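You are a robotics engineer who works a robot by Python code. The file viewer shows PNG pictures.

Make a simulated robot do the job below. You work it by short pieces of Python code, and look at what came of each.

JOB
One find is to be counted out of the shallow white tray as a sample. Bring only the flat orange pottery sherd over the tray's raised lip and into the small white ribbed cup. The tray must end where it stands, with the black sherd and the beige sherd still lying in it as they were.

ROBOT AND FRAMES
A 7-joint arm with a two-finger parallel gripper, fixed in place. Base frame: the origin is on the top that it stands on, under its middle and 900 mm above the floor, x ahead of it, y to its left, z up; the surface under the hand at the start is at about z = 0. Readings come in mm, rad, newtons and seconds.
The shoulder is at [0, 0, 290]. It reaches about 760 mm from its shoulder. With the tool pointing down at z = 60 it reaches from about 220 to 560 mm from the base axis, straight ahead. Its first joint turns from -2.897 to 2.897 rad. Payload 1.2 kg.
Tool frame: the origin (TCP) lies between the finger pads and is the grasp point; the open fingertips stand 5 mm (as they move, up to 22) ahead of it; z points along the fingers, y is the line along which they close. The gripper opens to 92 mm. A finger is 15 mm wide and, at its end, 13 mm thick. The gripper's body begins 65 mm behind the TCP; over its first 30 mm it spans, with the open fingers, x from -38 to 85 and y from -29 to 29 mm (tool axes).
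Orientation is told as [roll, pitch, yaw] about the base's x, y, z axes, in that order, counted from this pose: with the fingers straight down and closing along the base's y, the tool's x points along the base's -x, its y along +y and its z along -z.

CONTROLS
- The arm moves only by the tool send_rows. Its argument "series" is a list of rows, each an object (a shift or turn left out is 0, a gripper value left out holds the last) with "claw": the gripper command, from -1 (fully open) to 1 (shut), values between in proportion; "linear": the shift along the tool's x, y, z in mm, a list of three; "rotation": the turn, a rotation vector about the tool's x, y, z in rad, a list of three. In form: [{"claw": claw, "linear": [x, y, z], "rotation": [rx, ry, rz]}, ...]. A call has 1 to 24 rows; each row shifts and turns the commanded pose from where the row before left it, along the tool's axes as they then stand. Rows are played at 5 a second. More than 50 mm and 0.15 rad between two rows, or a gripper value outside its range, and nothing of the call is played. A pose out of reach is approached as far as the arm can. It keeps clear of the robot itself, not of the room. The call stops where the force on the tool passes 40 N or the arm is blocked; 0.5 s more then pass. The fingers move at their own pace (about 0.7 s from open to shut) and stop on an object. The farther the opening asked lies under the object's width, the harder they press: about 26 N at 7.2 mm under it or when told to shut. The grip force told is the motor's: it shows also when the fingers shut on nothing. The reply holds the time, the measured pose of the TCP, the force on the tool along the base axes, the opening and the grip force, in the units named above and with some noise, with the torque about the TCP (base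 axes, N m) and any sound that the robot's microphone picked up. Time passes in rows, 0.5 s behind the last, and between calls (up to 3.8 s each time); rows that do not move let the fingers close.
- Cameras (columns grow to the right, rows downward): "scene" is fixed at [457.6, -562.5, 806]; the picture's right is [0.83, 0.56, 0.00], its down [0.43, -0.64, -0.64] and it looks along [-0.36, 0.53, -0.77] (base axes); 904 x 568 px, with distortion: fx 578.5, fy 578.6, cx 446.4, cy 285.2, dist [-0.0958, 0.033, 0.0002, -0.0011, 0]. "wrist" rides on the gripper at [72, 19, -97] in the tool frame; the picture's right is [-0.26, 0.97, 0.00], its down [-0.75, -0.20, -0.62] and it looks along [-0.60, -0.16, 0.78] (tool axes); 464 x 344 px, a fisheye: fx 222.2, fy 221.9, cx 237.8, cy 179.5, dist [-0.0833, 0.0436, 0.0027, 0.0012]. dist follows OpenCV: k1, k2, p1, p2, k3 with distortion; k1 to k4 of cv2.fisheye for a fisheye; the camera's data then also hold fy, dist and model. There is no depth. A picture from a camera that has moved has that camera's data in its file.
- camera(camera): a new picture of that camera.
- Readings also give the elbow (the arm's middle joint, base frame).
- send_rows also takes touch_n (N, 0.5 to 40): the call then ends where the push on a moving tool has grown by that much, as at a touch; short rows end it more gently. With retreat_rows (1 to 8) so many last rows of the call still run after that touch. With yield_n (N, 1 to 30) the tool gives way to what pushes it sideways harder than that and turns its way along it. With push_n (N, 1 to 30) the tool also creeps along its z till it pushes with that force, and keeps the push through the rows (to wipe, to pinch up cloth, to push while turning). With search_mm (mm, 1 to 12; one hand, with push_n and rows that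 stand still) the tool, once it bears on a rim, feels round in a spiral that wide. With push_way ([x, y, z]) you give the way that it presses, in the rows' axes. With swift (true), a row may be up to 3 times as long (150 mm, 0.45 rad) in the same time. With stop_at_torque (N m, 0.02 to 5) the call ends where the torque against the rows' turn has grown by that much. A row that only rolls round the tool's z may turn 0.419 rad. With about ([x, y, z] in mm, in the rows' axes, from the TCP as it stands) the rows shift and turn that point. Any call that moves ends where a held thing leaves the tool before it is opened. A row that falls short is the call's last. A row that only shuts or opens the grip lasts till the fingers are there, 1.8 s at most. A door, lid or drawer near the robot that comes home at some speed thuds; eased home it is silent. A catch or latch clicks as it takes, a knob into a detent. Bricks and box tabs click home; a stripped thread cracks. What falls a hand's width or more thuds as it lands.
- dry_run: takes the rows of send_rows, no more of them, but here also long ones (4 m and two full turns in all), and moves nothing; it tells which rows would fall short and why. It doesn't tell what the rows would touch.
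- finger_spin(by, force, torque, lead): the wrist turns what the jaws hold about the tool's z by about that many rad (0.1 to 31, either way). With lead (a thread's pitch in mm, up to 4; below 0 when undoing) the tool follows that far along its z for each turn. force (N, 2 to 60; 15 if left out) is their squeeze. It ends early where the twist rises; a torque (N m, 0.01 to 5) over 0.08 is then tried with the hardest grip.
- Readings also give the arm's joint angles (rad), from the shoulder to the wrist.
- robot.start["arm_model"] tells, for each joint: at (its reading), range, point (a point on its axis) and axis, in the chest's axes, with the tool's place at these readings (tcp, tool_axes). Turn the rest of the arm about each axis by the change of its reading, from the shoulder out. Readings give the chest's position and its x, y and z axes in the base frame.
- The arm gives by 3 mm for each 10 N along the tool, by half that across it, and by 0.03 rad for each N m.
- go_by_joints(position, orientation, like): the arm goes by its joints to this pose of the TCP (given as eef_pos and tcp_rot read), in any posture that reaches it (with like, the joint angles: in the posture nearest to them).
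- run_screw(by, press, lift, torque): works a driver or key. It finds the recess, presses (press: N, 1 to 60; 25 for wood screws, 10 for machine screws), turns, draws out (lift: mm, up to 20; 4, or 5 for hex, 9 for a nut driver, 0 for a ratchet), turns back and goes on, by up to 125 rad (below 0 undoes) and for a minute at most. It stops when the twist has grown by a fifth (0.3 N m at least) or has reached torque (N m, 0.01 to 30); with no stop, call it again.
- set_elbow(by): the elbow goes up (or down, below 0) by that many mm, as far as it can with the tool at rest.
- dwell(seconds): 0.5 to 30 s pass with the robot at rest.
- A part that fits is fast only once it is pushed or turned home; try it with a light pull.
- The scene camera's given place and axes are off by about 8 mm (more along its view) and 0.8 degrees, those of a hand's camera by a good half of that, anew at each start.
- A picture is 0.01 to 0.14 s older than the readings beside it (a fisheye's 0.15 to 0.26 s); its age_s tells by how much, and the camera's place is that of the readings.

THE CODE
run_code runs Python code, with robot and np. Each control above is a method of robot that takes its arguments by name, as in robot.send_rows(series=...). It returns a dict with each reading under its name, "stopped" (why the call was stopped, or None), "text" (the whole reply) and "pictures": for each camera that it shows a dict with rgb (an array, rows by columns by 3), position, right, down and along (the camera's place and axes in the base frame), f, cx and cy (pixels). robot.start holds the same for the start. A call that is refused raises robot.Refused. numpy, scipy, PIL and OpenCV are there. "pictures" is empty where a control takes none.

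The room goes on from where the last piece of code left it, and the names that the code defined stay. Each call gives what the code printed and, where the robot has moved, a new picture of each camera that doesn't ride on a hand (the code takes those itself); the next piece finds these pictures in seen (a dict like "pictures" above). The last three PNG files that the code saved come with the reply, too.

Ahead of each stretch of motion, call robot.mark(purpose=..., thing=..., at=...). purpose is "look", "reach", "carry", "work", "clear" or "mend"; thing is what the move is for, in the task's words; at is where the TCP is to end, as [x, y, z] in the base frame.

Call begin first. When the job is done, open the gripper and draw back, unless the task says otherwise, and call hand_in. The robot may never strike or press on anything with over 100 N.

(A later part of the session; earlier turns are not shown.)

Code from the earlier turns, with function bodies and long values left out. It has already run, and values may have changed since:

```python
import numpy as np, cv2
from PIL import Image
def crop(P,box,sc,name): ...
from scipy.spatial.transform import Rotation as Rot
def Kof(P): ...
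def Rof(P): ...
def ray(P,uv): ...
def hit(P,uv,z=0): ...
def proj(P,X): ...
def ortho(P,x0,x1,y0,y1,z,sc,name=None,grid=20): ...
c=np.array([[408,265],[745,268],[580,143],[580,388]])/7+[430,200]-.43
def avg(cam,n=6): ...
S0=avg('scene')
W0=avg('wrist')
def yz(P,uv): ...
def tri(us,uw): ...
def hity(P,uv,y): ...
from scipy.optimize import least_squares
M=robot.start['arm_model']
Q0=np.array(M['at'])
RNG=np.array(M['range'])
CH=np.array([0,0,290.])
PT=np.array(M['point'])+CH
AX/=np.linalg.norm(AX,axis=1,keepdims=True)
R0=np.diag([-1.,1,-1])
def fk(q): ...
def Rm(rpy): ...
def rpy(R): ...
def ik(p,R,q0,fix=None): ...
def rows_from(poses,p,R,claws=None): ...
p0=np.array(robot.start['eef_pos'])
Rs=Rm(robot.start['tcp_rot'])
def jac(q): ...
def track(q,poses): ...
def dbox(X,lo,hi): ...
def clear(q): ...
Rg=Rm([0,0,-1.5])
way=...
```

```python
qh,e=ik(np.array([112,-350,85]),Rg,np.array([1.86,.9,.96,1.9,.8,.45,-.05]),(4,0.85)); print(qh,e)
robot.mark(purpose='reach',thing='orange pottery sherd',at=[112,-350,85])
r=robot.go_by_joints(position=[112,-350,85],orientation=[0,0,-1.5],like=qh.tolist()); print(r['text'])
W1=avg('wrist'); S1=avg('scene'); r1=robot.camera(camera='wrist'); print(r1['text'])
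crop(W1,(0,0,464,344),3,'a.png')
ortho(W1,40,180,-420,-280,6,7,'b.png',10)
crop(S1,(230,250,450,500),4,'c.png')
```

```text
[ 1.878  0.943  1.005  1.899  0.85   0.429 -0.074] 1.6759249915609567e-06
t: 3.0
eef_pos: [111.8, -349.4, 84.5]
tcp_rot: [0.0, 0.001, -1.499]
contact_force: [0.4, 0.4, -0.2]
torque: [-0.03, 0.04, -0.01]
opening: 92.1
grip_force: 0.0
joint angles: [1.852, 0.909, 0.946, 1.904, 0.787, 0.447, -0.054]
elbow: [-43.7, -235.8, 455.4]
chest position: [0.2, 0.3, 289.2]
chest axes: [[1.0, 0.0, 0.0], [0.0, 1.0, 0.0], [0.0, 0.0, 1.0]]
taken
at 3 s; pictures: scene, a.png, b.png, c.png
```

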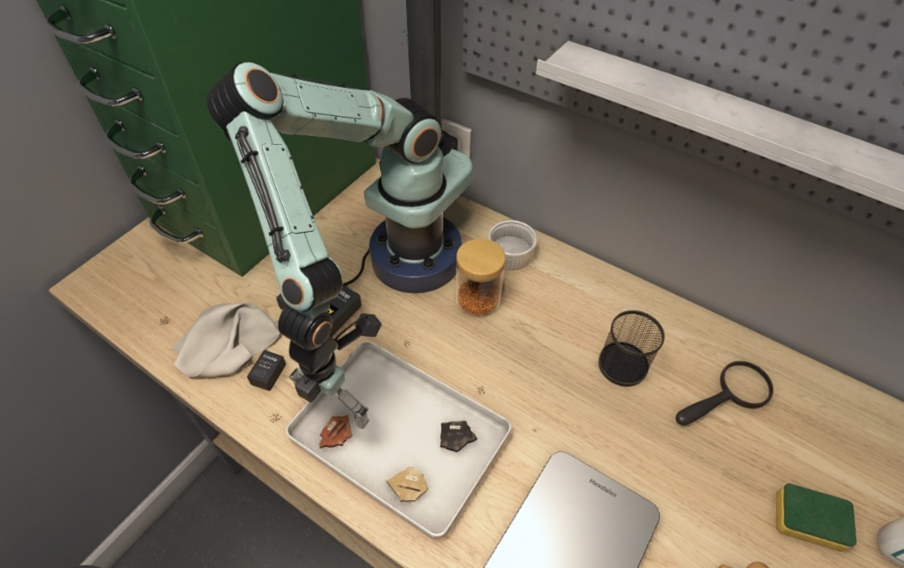

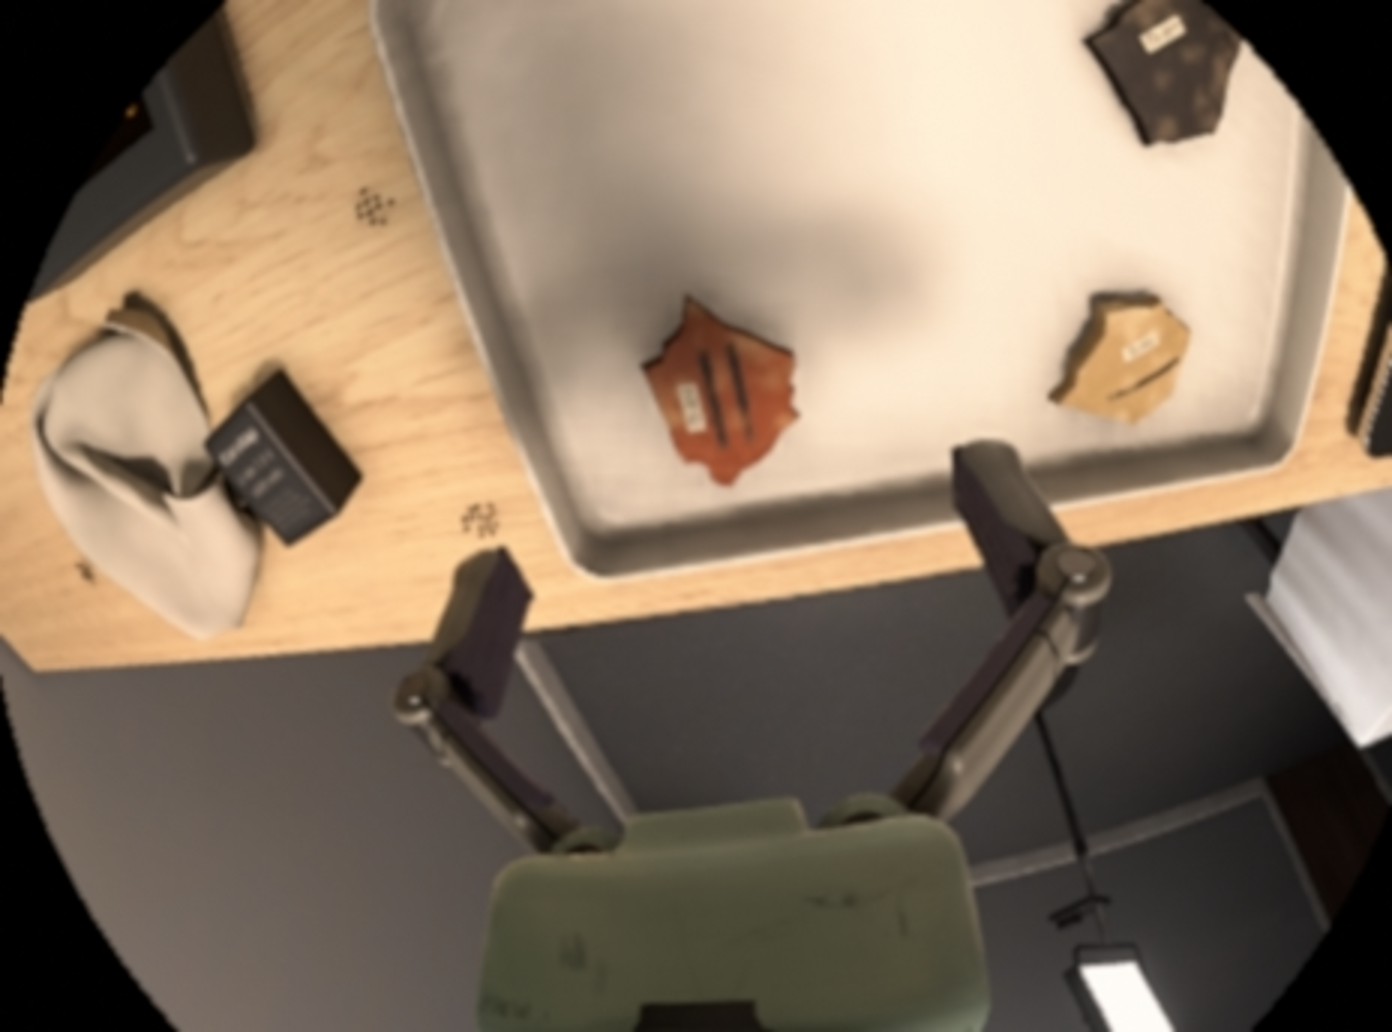

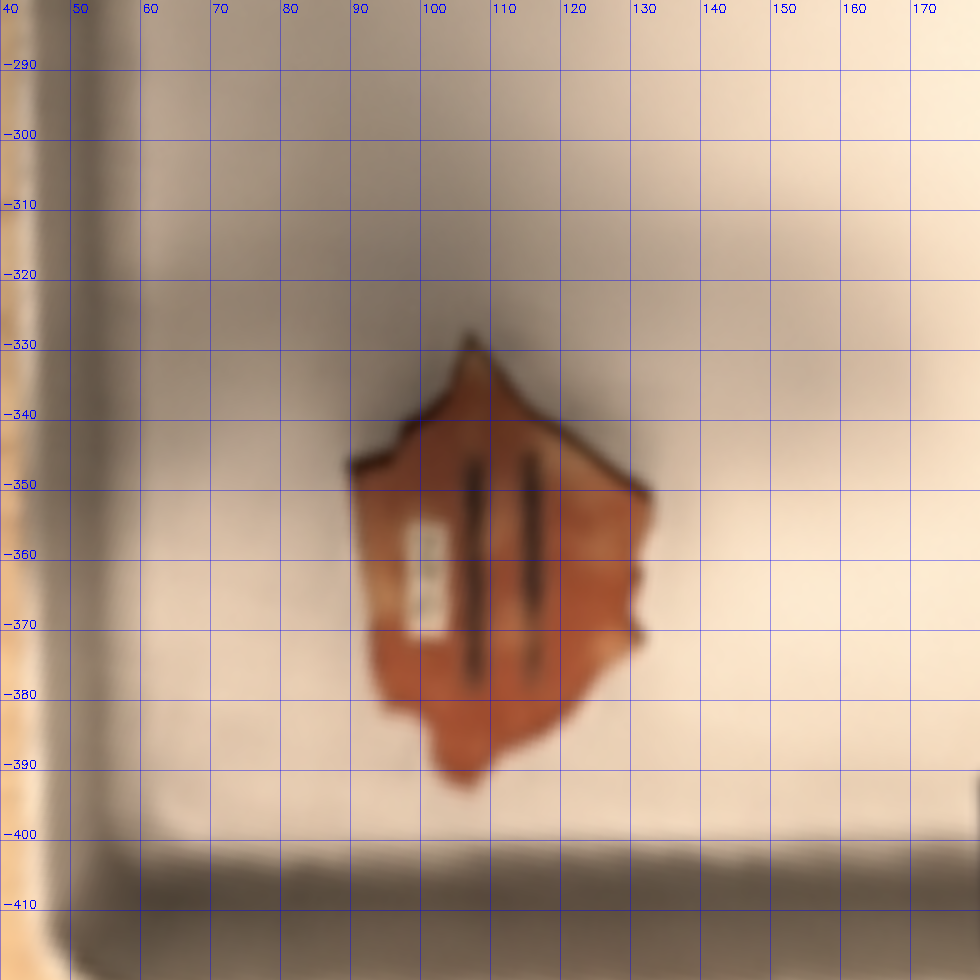

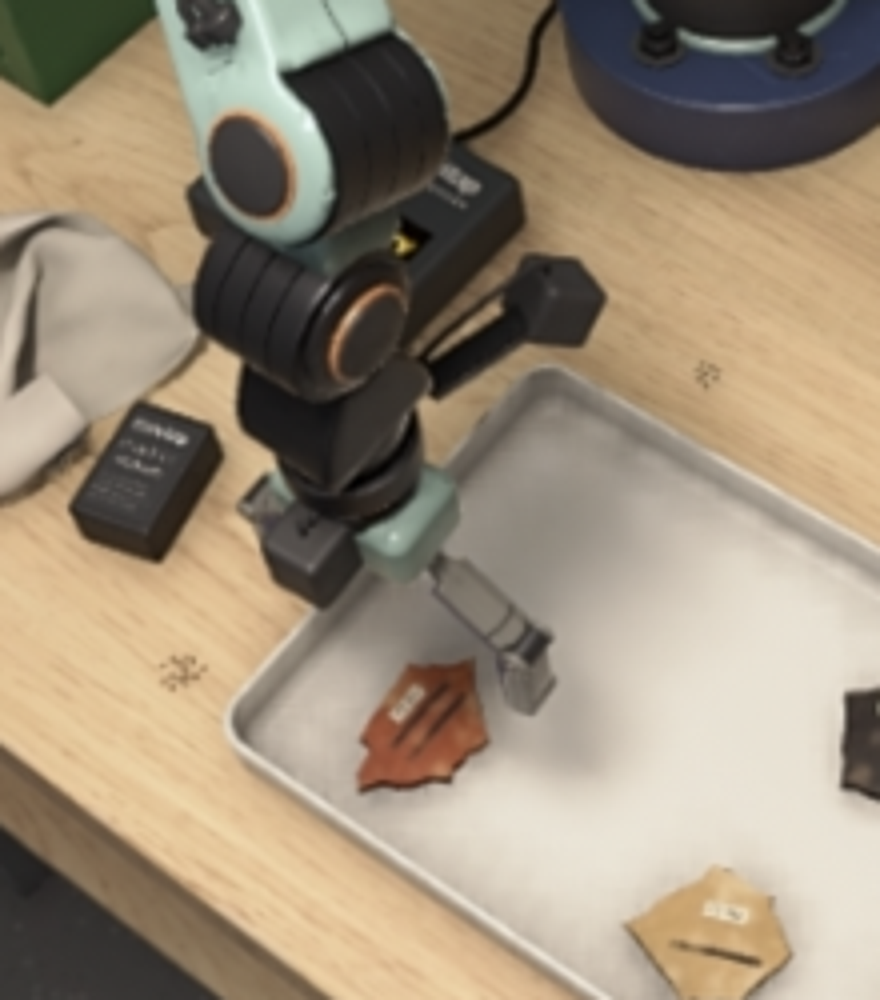

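```python
def pose(r): return np.array(r['eef_pos'],float),Rm(r['tcp_rot'])
p1,R1=pose(r)
def tips(w,z): return np.array([[sx*7.5,sy*w/2,z] for sy in (-1,1) for sx in (1,-1)])
def over(P,X,box,sc,name):
    im=np.array(Image.fromarray(P['rgb']).crop(box).resize(((box[2]-box[0])*sc,(box[3]-box[1])*sc),Image.BICUBIC))
    im=(255*(im/255.)**0.7).astype(np.uint8)
    for u in proj(P,X):
        c=((u+.5-box[:2])*sc-.5).round().astype(int); cv2.circle(im,tuple(int(v) for v in c),3,(0,255,0),-1)
    Image.fromarray(im).save(name)
T=tips(92,5)
print(proj(W1,T@R1.T+p1))
over(W1,T@R1.T+p1,(120,85,380,290),5,'a.png')
over(S1,np.r_[T,tips(92+26,5)]@R1.T+p1,(300,370,390,460),10,'b.png')
over(S0,np.r_[T,tips(92+26,5)]@Rs.T+p0,(560,200,660,300),10,'c.png')
```

```text
[[164.487 177.188]
 [174.618 194.63 ]
 [316.401 142.69 ]
 [317.959 164.105]]
at 3 s; pictures: a.png, b.png, c.png
```

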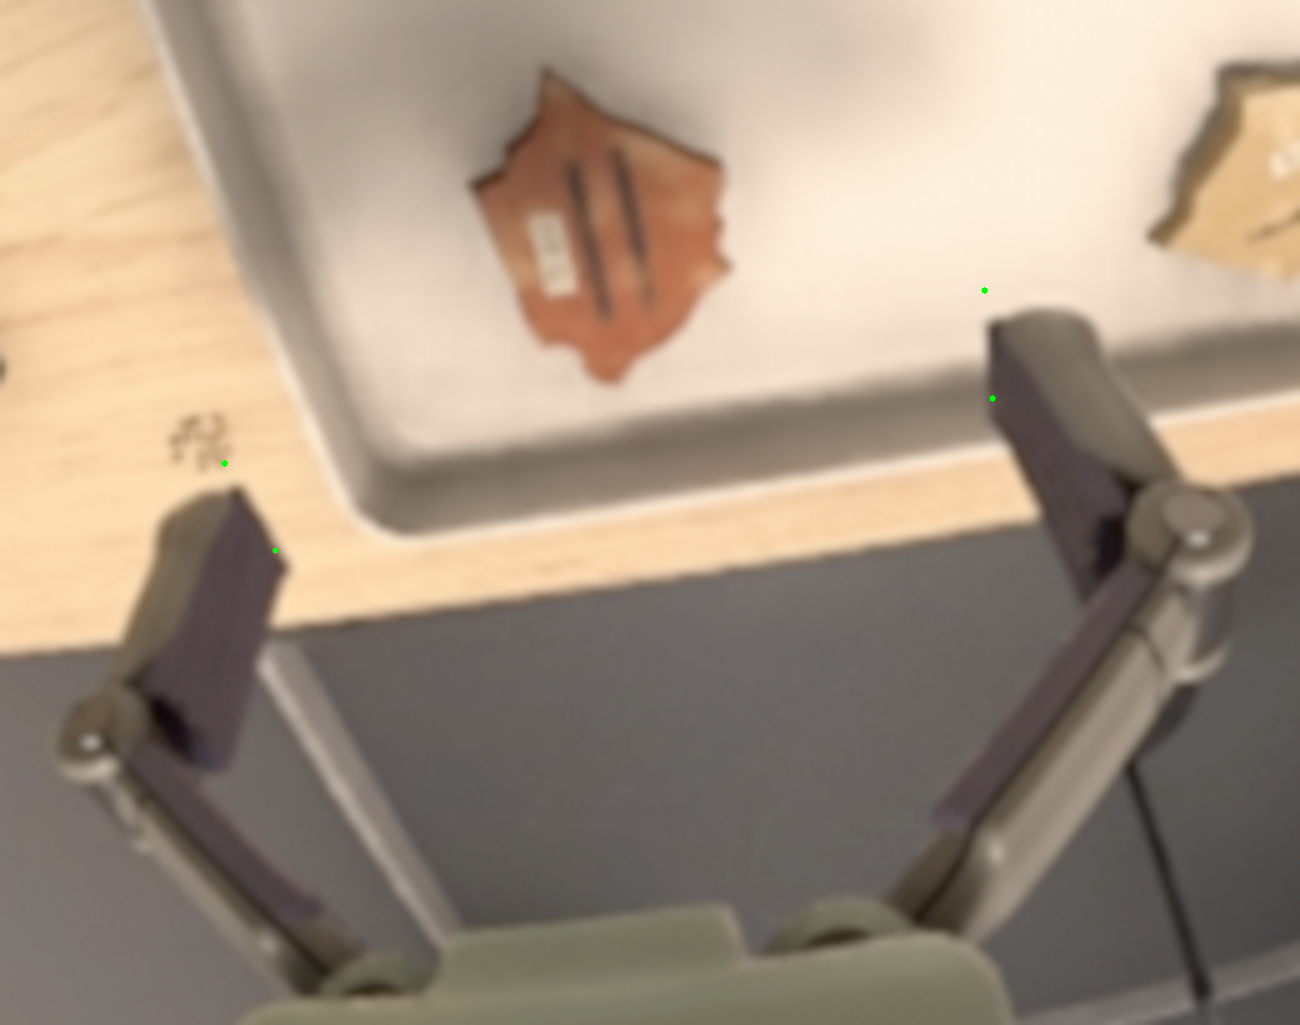

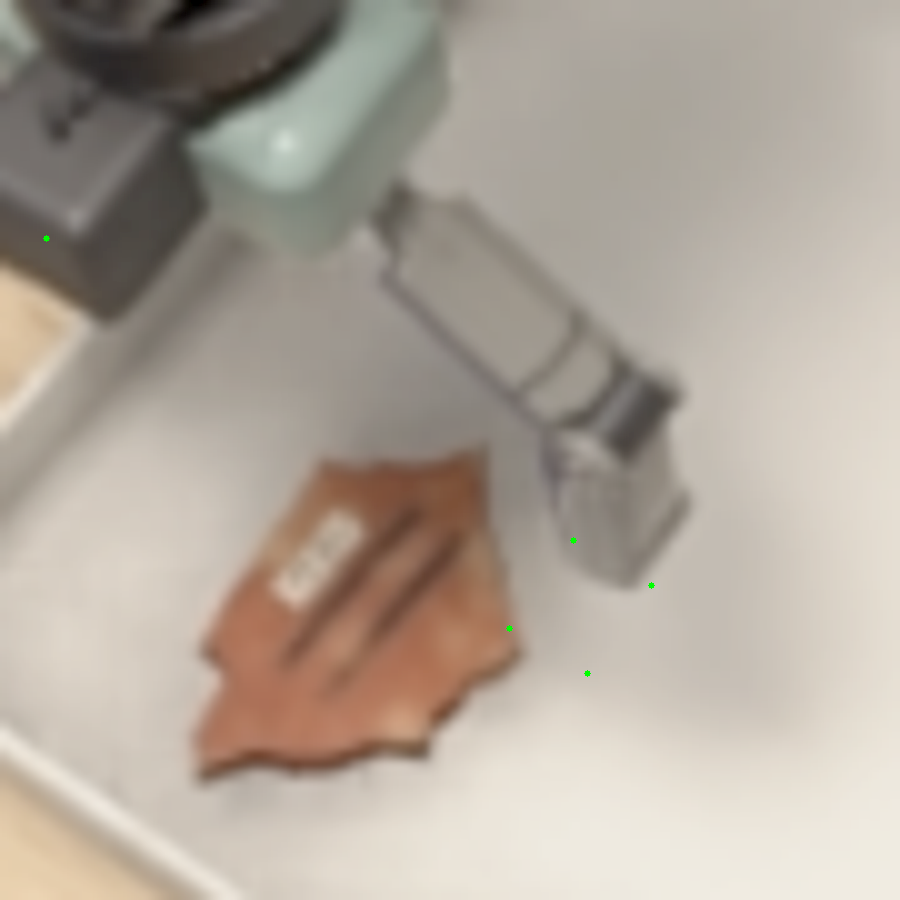

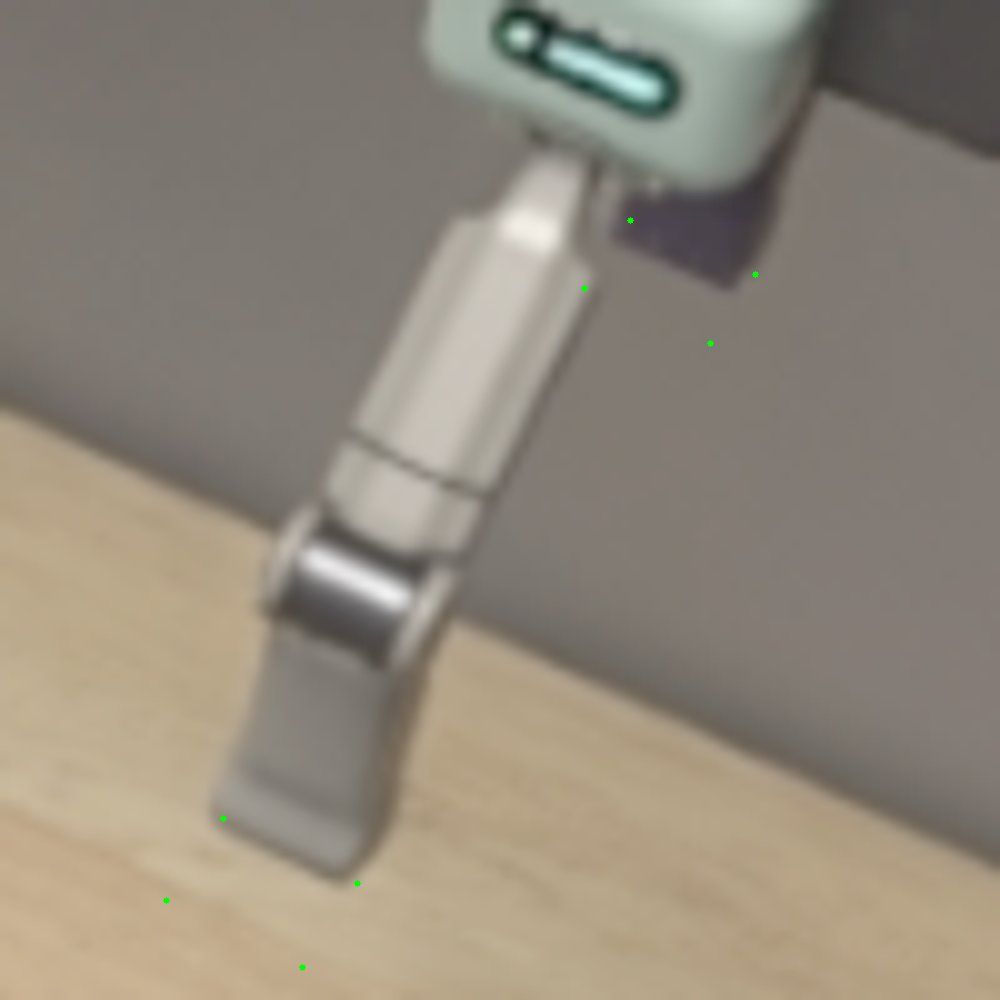

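```python
def px(pts,box,sc): return (np.array(pts,float).reshape(-1,2)+.5)/sc-.5+np.array(box[:2])
def blob(P,uv,rad=6):
    g=P['rgb'].astype(float).mean(2); u,v=np.round(uv).astype(int)
    for _ in range(2):
        a=g[v-rad:v+rad+1,u-rad:u+rad+1]; wgt=np.maximum(0,np.median(g[v-rad-3:v+rad+4,u-rad-3:u+rad+4])-a-6); yy,xx=np.mgrid[v-rad:v+rad+1,u-rad:u+rad+1]
        c=np.array([(wgt*xx).sum(),(wgt*yy).sum()])/wgt.sum(); u,v=np.round(c).astype(int)
    return c
print(blob(S0,(329,364)),blob(W1,(124,68),8),blob(S0,(275,417),7),blob(W1,(160,173),7),blob(S0,(481,390)),blob(W0,(204,24),4))
def gcrop(P,box,sc,name): over(P,[[0,0,5000]],box,sc,name)
gcrop(S0,(310,400,490,510),8,'a.png')
gcrop(W1,(200,0,430,175),6,'b.png')
gcrop(W0,(80,0,220,100),9,'c.png')
```

```text
[329.39  364.551] [123.924  68.588] [275.232 417.602] [159.904 172.467] [480.296 390.179] [204.457  24.386]
at 3 s; pictures: a.png, b.png, c.png
```

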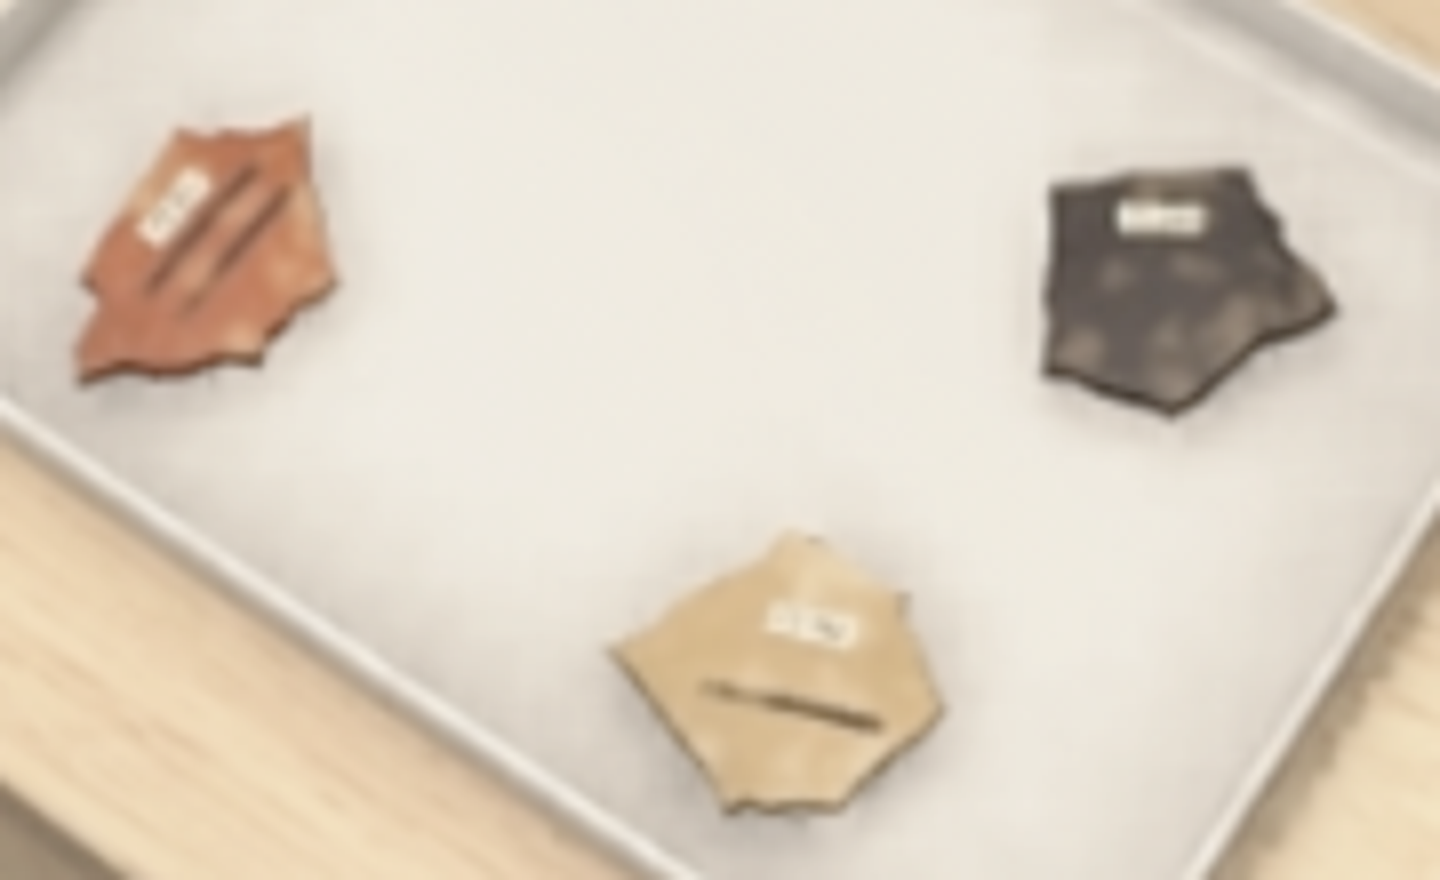

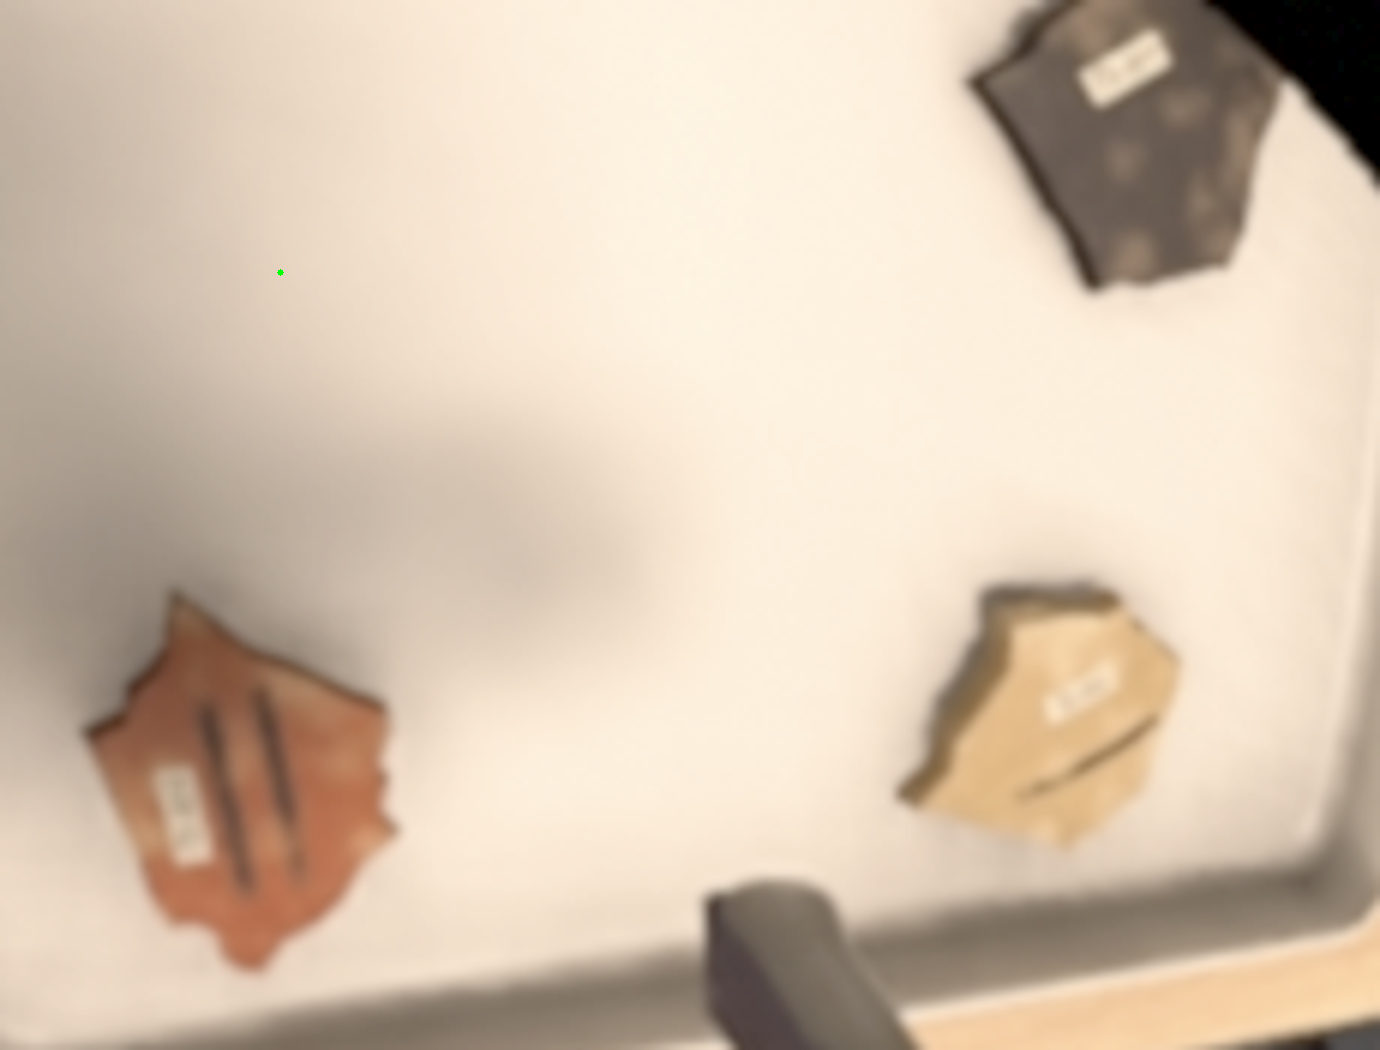

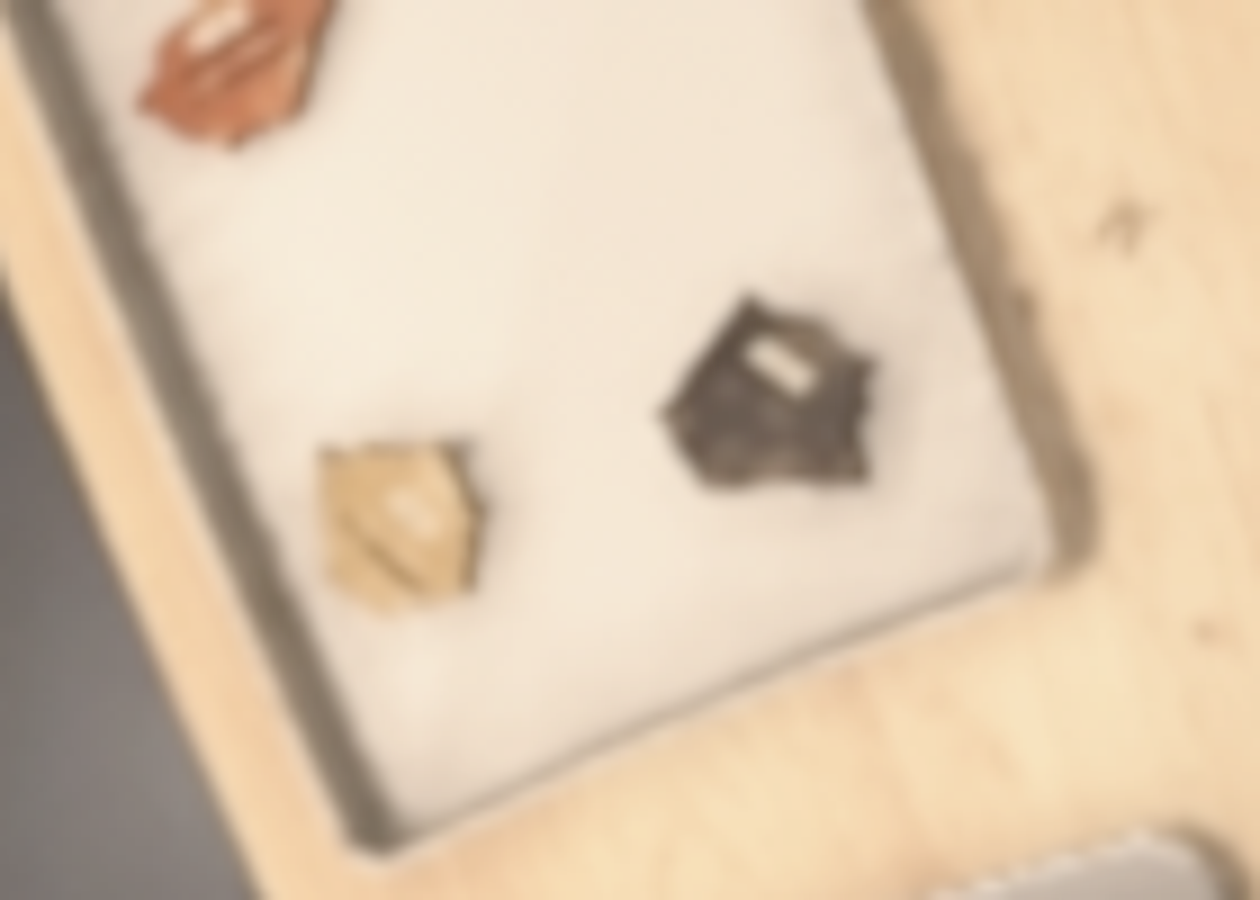

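```python
sa=lambda *p: px(p,(310,400),8)[0]; wb=lambda *p: px(p,(200,0),6)[0]; wc=lambda *p: px(p,(80,0),9)[0]
views={'S':S0,'W0':W0,'W1':W1}
free={
 'spotA':({'S':(329.39,364.55),'W1':(123.92,68.59)},0),
 'spotB':({'S':(275.23,417.6),'W1':(159.9,172.47)},0),
 'spotC':({'S':(480.3,390.18),'W0':(204.46,24.39)},0),
 'olabel':({'S':sa(174,207),'W1':wb(182,815),'W0':wc(218,28)},None),
 'klabel':({'S':sa(1162,217),'W1':wb(1126,69),'W0':wc(781,364)},None),
 'blabel':({'S':sa(813,623),'W1':wb(1082,692),'W0':wc(412,509)},None),
 'line1a':({'S':sa(257,167),'W1':wb(207,703)},None),
 'line1b':({'S':sa(148,294),'W1':wb(248,893)},None),
 'line2a':({'S':sa(290,187),'W1':wb(260,688)},None),
 'top':({'S':sa(308,116),'W1':wb(177,596)},None),
 'lt':({'S':sa(177,128),'W1':wb(90,742)},None),
 'lb':({'S':sa(82,277),'W1':wb(172,922)},None),
 'bot':({'S':sa(77,373),'W1':wb(260,972),'W0':wc(135,105)},None),
 'rl':({'S':sa(262,354),'W1':wb(400,830)},None),
 'ru':({'S':sa(337,280),'W1':wb(389,712)},None),
}
def corr(P,x):
    P=dict(P); R=Rof(P); P['position']=np.array(P['position'])+R@x[:3]; R=R@Rot.from_rotvec(x[3:6]).as_matrix(); P['right'],P['down'],P['along']=R.T; return P
Tw=tips(92,5)@R1.T+p1
known=[('W1',Tw[i],px([u],(120,85),5)[0],1.2) for i,u in enumerate([(236,485),(288,568),(988,322),(992,415)])]
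known+=[('S',np.array(t)@R1.T+p1,px([u],(300,370),10)[0],1.2) for t,u in [((7.5,58,4),(692,503)),((-7.5,58,4),(632,590))]]
known+=[('S',np.array(t)@Rs.T+p0,px([u],(560,200),10)[0],1.2) for t,u in [((7.5,-58,4),(210,820)),((-7.5,-58,4),(343,885)),((7.5,46,5),(610,238)),((-7.5,46,5),(733,291))]]
def bundle():
    names=list(free)
    X0=[hit(views[list(free[n][0])[0]],list(free[n][0].values())[0],5)[0] for n in names]
    def f(x):
        V={k:corr(P,x[:6] if k=='S' else x[6:12]) for k,P in views.items()}
        r=[x[:3]/[5,5,8],x[3:6]/0.009,x[6:9]/3,x[9:12]/0.005]
        for i,n in enumerate(names):
            X=x[12+3*i:15+3*i]
            for k,u in free[n][0].items(): r.append((proj(V[k],X)[0]-u)/0.5)
            if free[n][1] is not None: r.append([(X[2]-free[n][1])/0.7])
        for k,X,u,sg in known: r.append((proj(V[k],X)[0]-u)/sg)
        return np.concatenate(r)
    s=least_squares(f,np.r_[np.zeros(12),np.ravel(X0)],x_scale='jac')
    print('cost',s.cost,len(s.fun)-len(s.x),s.x[:3],s.x[3:6]*57.3,s.x[6:9],s.x[9:12]*57.3)
    for i,n in enumerate(names): print(n,s.x[12+3*i:15+3*i].round(1))
    return s.x[:6],s.x[6:12]
xs,xw=bundle(); Sc=corr(S1,xs)
for z in (40,45,50): print(z,hit(Sc,c,z))
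print('cup bottom front',hit(Sc,np.array([[570,487],[685,455]])/7+[430,200]-.43,0))
ortho(Sc,-120,320,-120,240,0,2.5,'a.png',20)
ortho(corr(W1,xw),40,180,-420,-280,6,7,'b.png',10)
```

```text
cost 12.28105185530259 46 [-5.295  4.393 -7.822] [-0.206 -0.001  0.058] [-0.942 -1.955 -4.113] [ 0.243 -0.059 -0.298]
spotA [  20.5 -270.    -0. ]
spotB [  14.6 -389.3   -0.5]
spotC [ 249.5 -170.6   -0.3]
olabel [ 101.5 -354.5   14.4]
klabel [ 254.4 -252.    13. ]
blabel [ 246.9 -351.4   14. ]
line1a [ 108.1 -338.7   12.4]
line1b [ 108.1 -370.    12.6]
line2a [ 115.7 -338.1   11.8]
top [ 106.9 -323.6    7.5]
lt [  90.8 -341.1   12.7]
lb [  95.4 -373.9   10.9]
bot [ 106.3 -387.8    7.7]
rl [ 131.9 -365.8    8.4]
ru [ 133.1 -346.5    7.6]
40 [[102.666  85.815  40.   ]
 [176.898 135.152  40.   ]
 [117.229 151.372  40.   ]
 [162.217  73.332  40.   ]]
45 [[104.975  81.537  45.   ]
 [178.724 130.553  45.   ]
 [119.443 146.668  45.   ]
 [164.139  69.135  45.   ]]
50 [[107.284  77.258  50.   ]
 [180.551 125.954  50.   ]
 [121.658 141.963  50.   ]
 [166.061  64.938  50.   ]]
cup bottom front [[162.396  74.677  -0.   ]
 [182.161 101.77    0.   ]]
at 3 s; pictures: a.png, b.png
```

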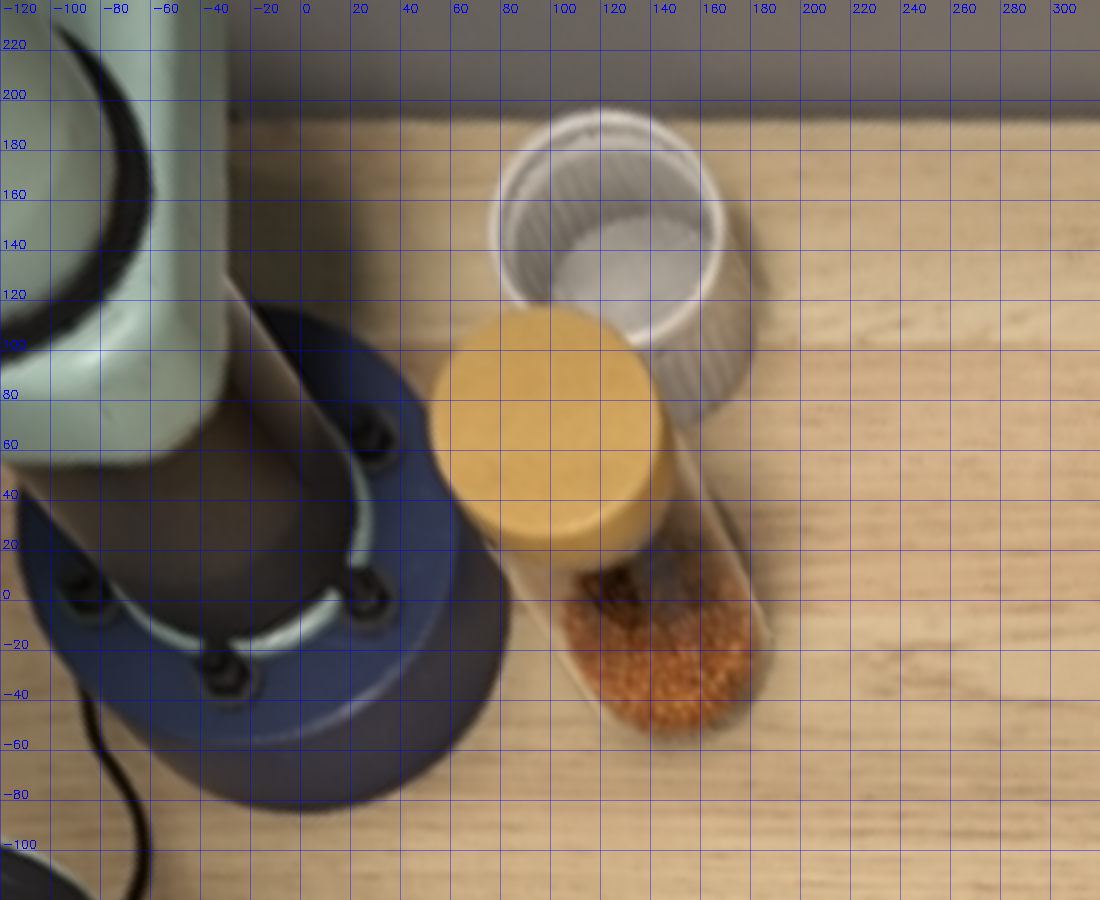

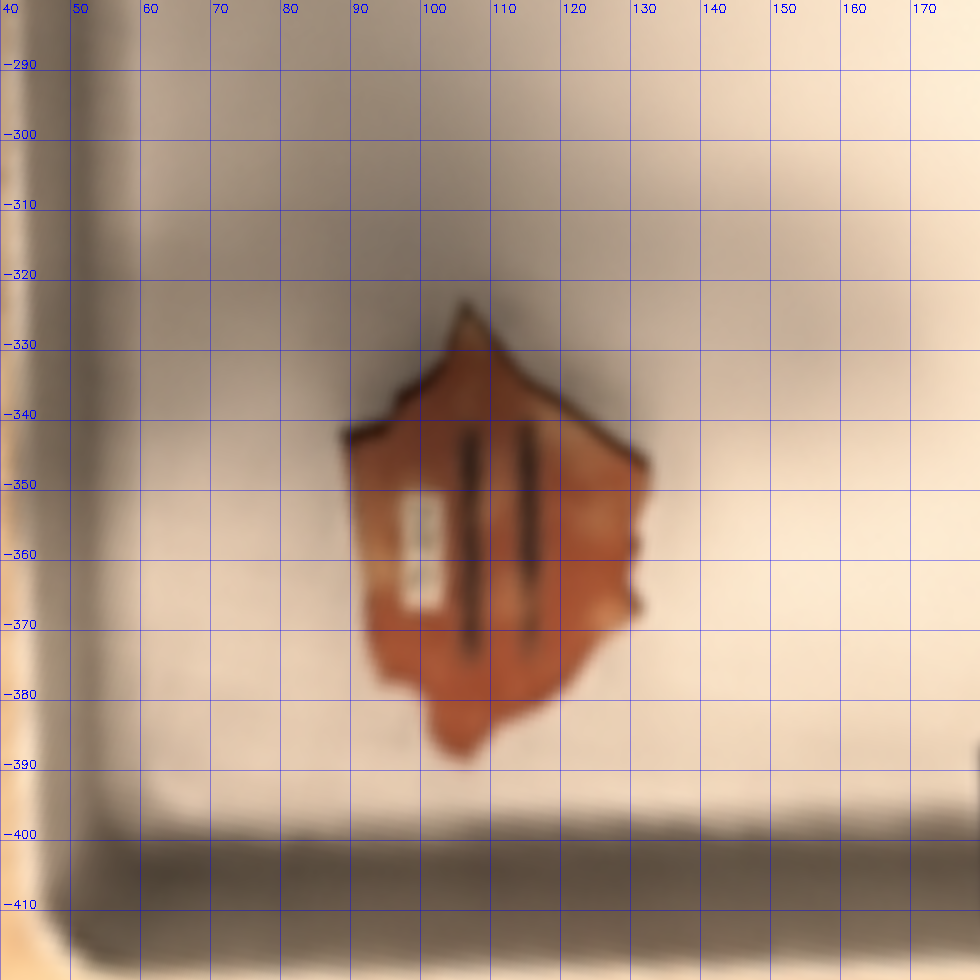

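```python
from scipy.spatial.transform import Slerp
def line(pa,Ra,pb,Rb,n,ease=True):
    sl=Slerp([0,1],Rot.from_matrix([Ra,Rb])); ts=np.arange(1,n+1)/n
    if ease: ts=np.clip(ts*ts*(3-2*ts),0,1)
    return [(pa+(np.array(pb)-pa)*t,sl(t).as_matrix()) for t in ts]
claw=lambda w:1-2*w/92
Rg=Rm([0,0,-1.49])
robot.mark(purpose='reach',thing='orange pottery sherd',at=[112.3,-356,22])
r=robot.send_rows(series=rows_from(line(p1,R1,[112.3,-356,33],Rg,6),p1,R1,[claw(55)]*6)); print(r['text'])
p2,R2=pose(r); W2=avg('wrist'); S2=avg('scene')
over(corr(W2,xw),tips(r['opening'],16)@R2.T+p2,(140,85,360,270),5,'a.png')
over(corr(S2,xs),tips(r['opening']+24,16)@R2.T+p2,(290,380,380,470),10,'b.png')
```

```text
t: 4.6
eef_pos: [112.8, -356.6, 35.6]
tcp_rot: [0.0, 0.004, -1.49]
contact_force: [0.3, 0.9, 0.3]
torque: [-0.02, 0.01, 0.0]
opening: 54.8
grip_force: 0.0
joint angles: [1.791, 1.038, 0.848, 1.843, 0.756, 0.344, -0.084]
elbow: [-36.8, -257.9, 422.3]
joints allow a turn about the tool's z of: [3.316, -3.142]
chest position: [0.2, 0.3, 289.2]
chest axes: [[1.0, 0.0, 0.0], [0.0, 1.0, 0.0], [0.0, 0.0, 1.0]]
at 5 s; pictures: scene, a.png, b.png
```

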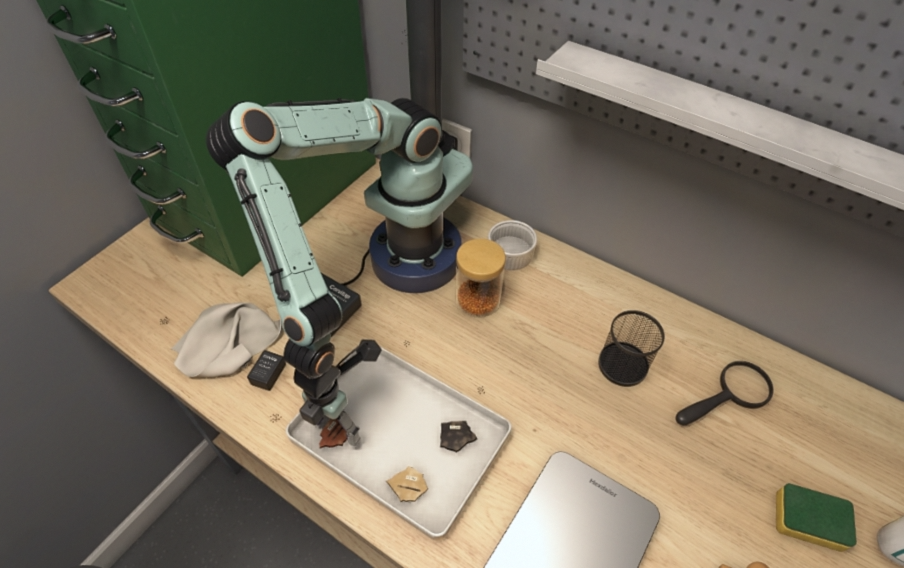

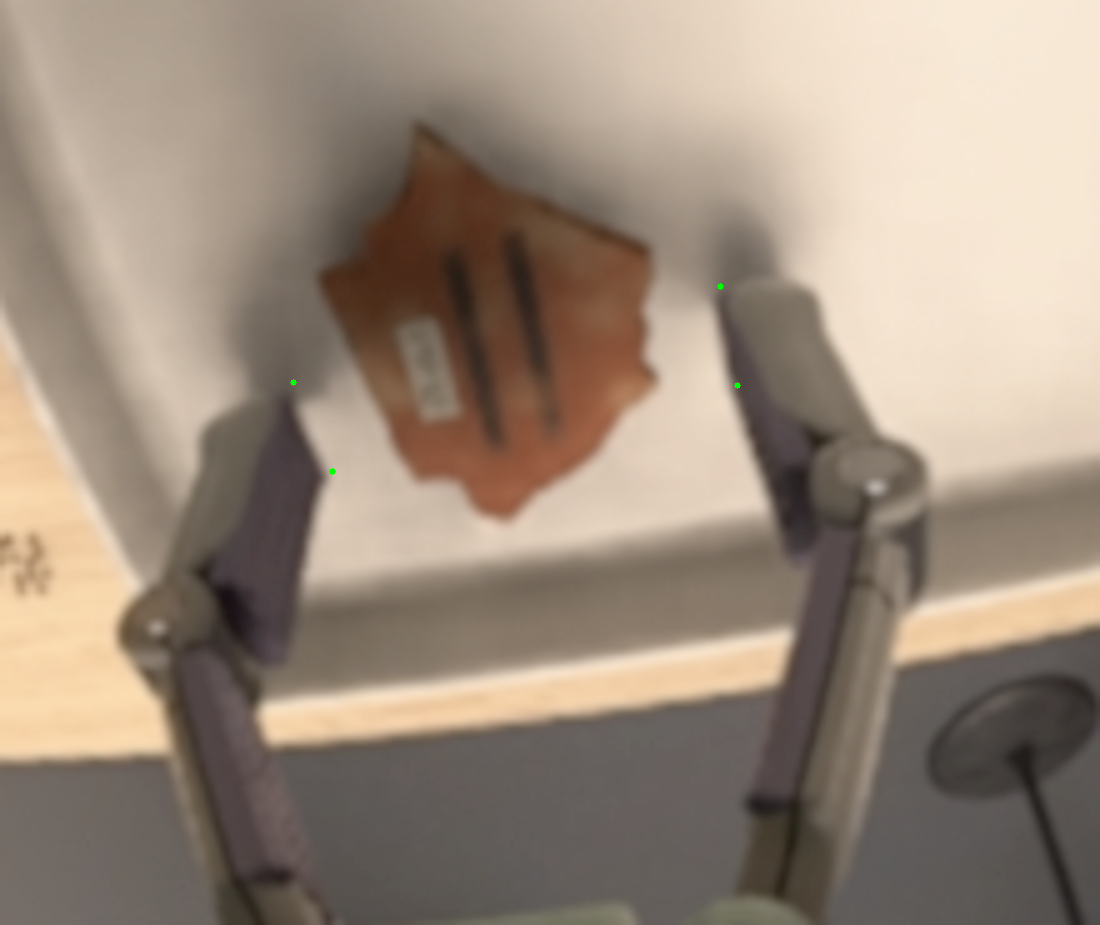

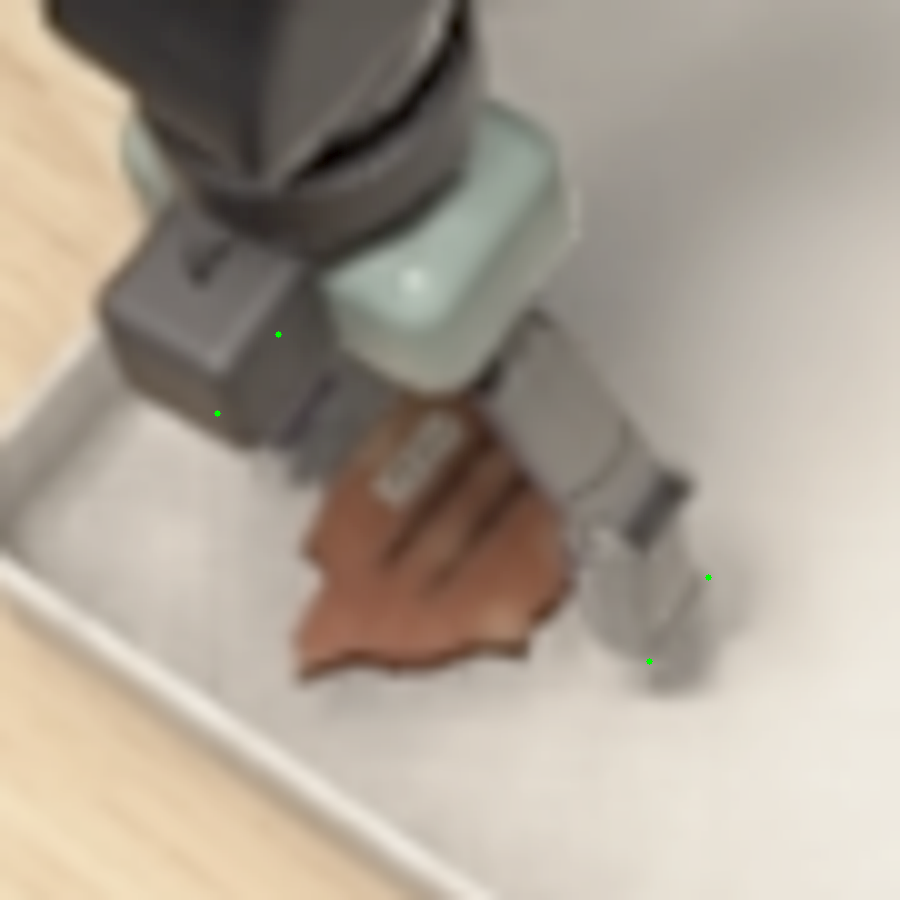

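```python
CAMT=Rs.T@(W0['position']-p0); CAMR=Rs.T@Rof(W0)
def tcp_of(Wx):
    R=Rot.from_matrix(Rof(Wx)@CAMR.T).as_matrix(); return Wx['position']-R@CAMT,R
p2,R2=tcp_of(W2); print(CAMT,p2,rpy(R2))
zs=[29,25.5,23,21.5,20.5,19.7,18.9,18.1,17.3,16.5]
robot.mark(purpose='reach',thing='orange pottery sherd',at=[112.3,-356,20])
r=robot.send_rows(series=rows_from([([112.3,-356,z],Rg) for z in zs],p2,R2,[claw(49)]*len(zs)),touch_n=2.0); print(r['text'])
W3=avg('wrist'); p3,R3=tcp_of(W3); print(p3)
over(corr(W3,xw),tips(r['opening'],17)@R3.T+p3,(140,85,360,270),5,'a.png')
```

```text
[ 71.897  21.106 -97.171] [ 108.811 -357.33    36.724] [-0.003  0.002 -1.492]
t: 6.0
eef_pos: [116.4, -357.1, 23.9]
tcp_rot: [0.001, -0.005, -1.49]
contact_force: [0.2, -0.2, 0.3]
torque: [0.0, 0.06, -0.02]
opening: 48.7
grip_force: 0.1
joint angles: [1.775, 1.068, 0.831, 1.841, 0.745, 0.305, -0.073]
elbow: [-33.0, -264.2, 411.3]
joints allow a turn about the tool's z of: [3.316, -3.142]
chest position: [0.2, 0.3, 289.2]
chest axes: [[1.0, 0.0, 0.0], [0.0, 1.0, 0.0], [0.0, 0.0, 1.0]]
stopped in row 4: the force on the tool changed by as much as was asked; the commanded pose now lies on the row's line, as far along as the tool got
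[ 114.393 -356.777   23.653]
at 6 s; pictures: scene, a.png
```

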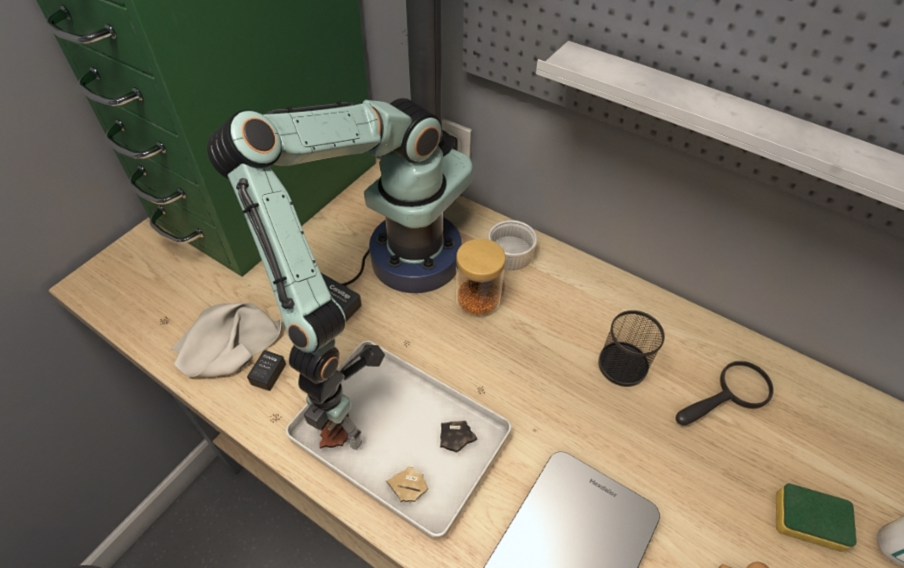

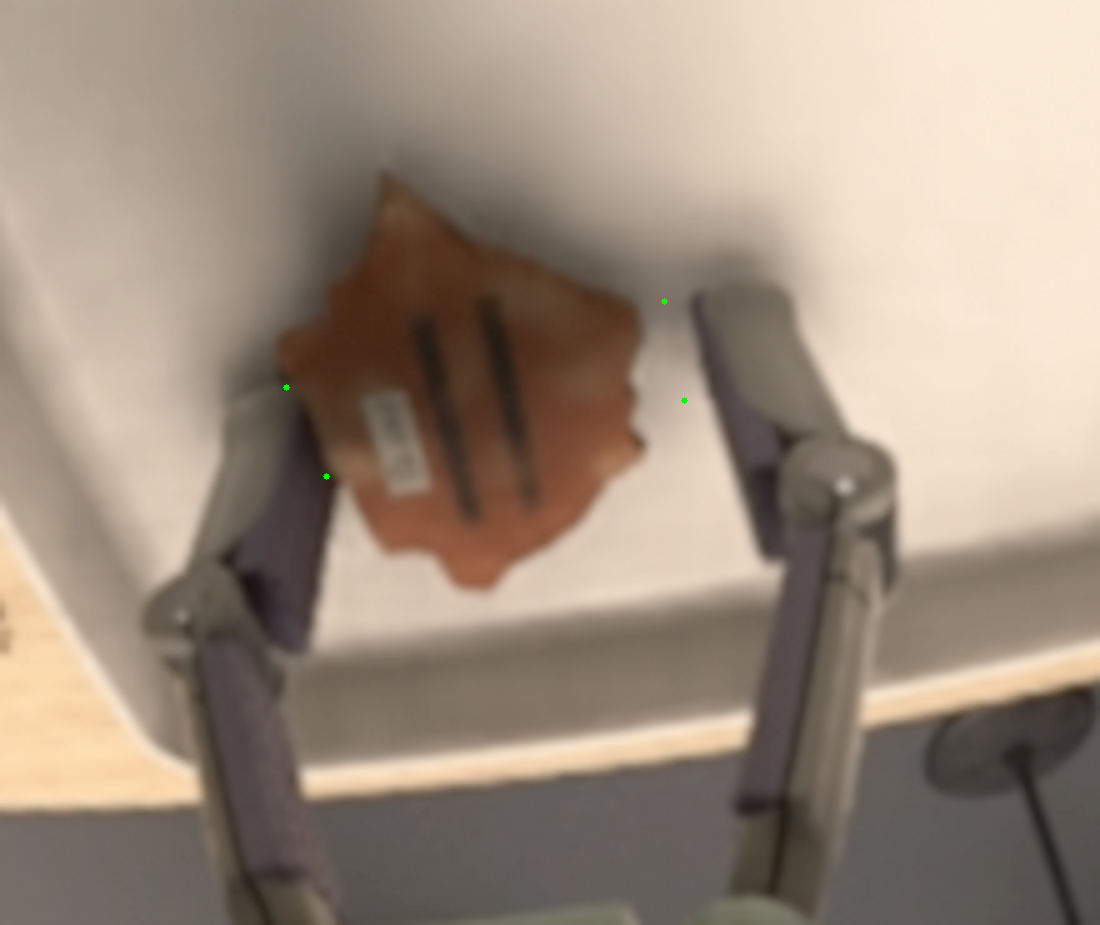

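```python
S3=avg('scene')
ims=[np.array(Image.fromarray(P['rgb']).crop((305,400,375,460)).resize((700,600),Image.BICUBIC)) for P in (S2,S3)]
Image.fromarray(np.hstack(ims)).save('a.png')
CAMT=np.array([72,19,-97.]); 
a_=np.array([-0.60,-0.16,0.78]); print(CAMR, R1.T@Rof(W1), R1.T@(W1['position']-p1))
def fixcam(Wx,p,R):
    Wx=dict(Wx); Wx['position']=p+R@CAMT; Wx['right'],Wx['down'],Wx['along']=(R@CAMR).T; return Wx
p3,R3=pose(r)
A=ortho(corr(fixcam(W2,np.array([112.8,-356.6,35.6]),Rm([0,.004,-1.49])),xw),60,170,-410,-310,9,7,'b.png',10)
B=ortho(corr(fixcam(W3,p3,R3),xw),60,170,-410,-310,9,7,'c.png',10)
```

```text
[[-0.262 -0.753 -0.604]
 [ 0.965 -0.206 -0.162]
 [-0.002 -0.625  0.78 ]] [[-0.265 -0.753 -0.602]
 [ 0.964 -0.207 -0.165]
 [-0.    -0.625  0.781]] [ 73.138  18.788 -97.827]
at 6 s; pictures: a.png, b.png, c.png
```

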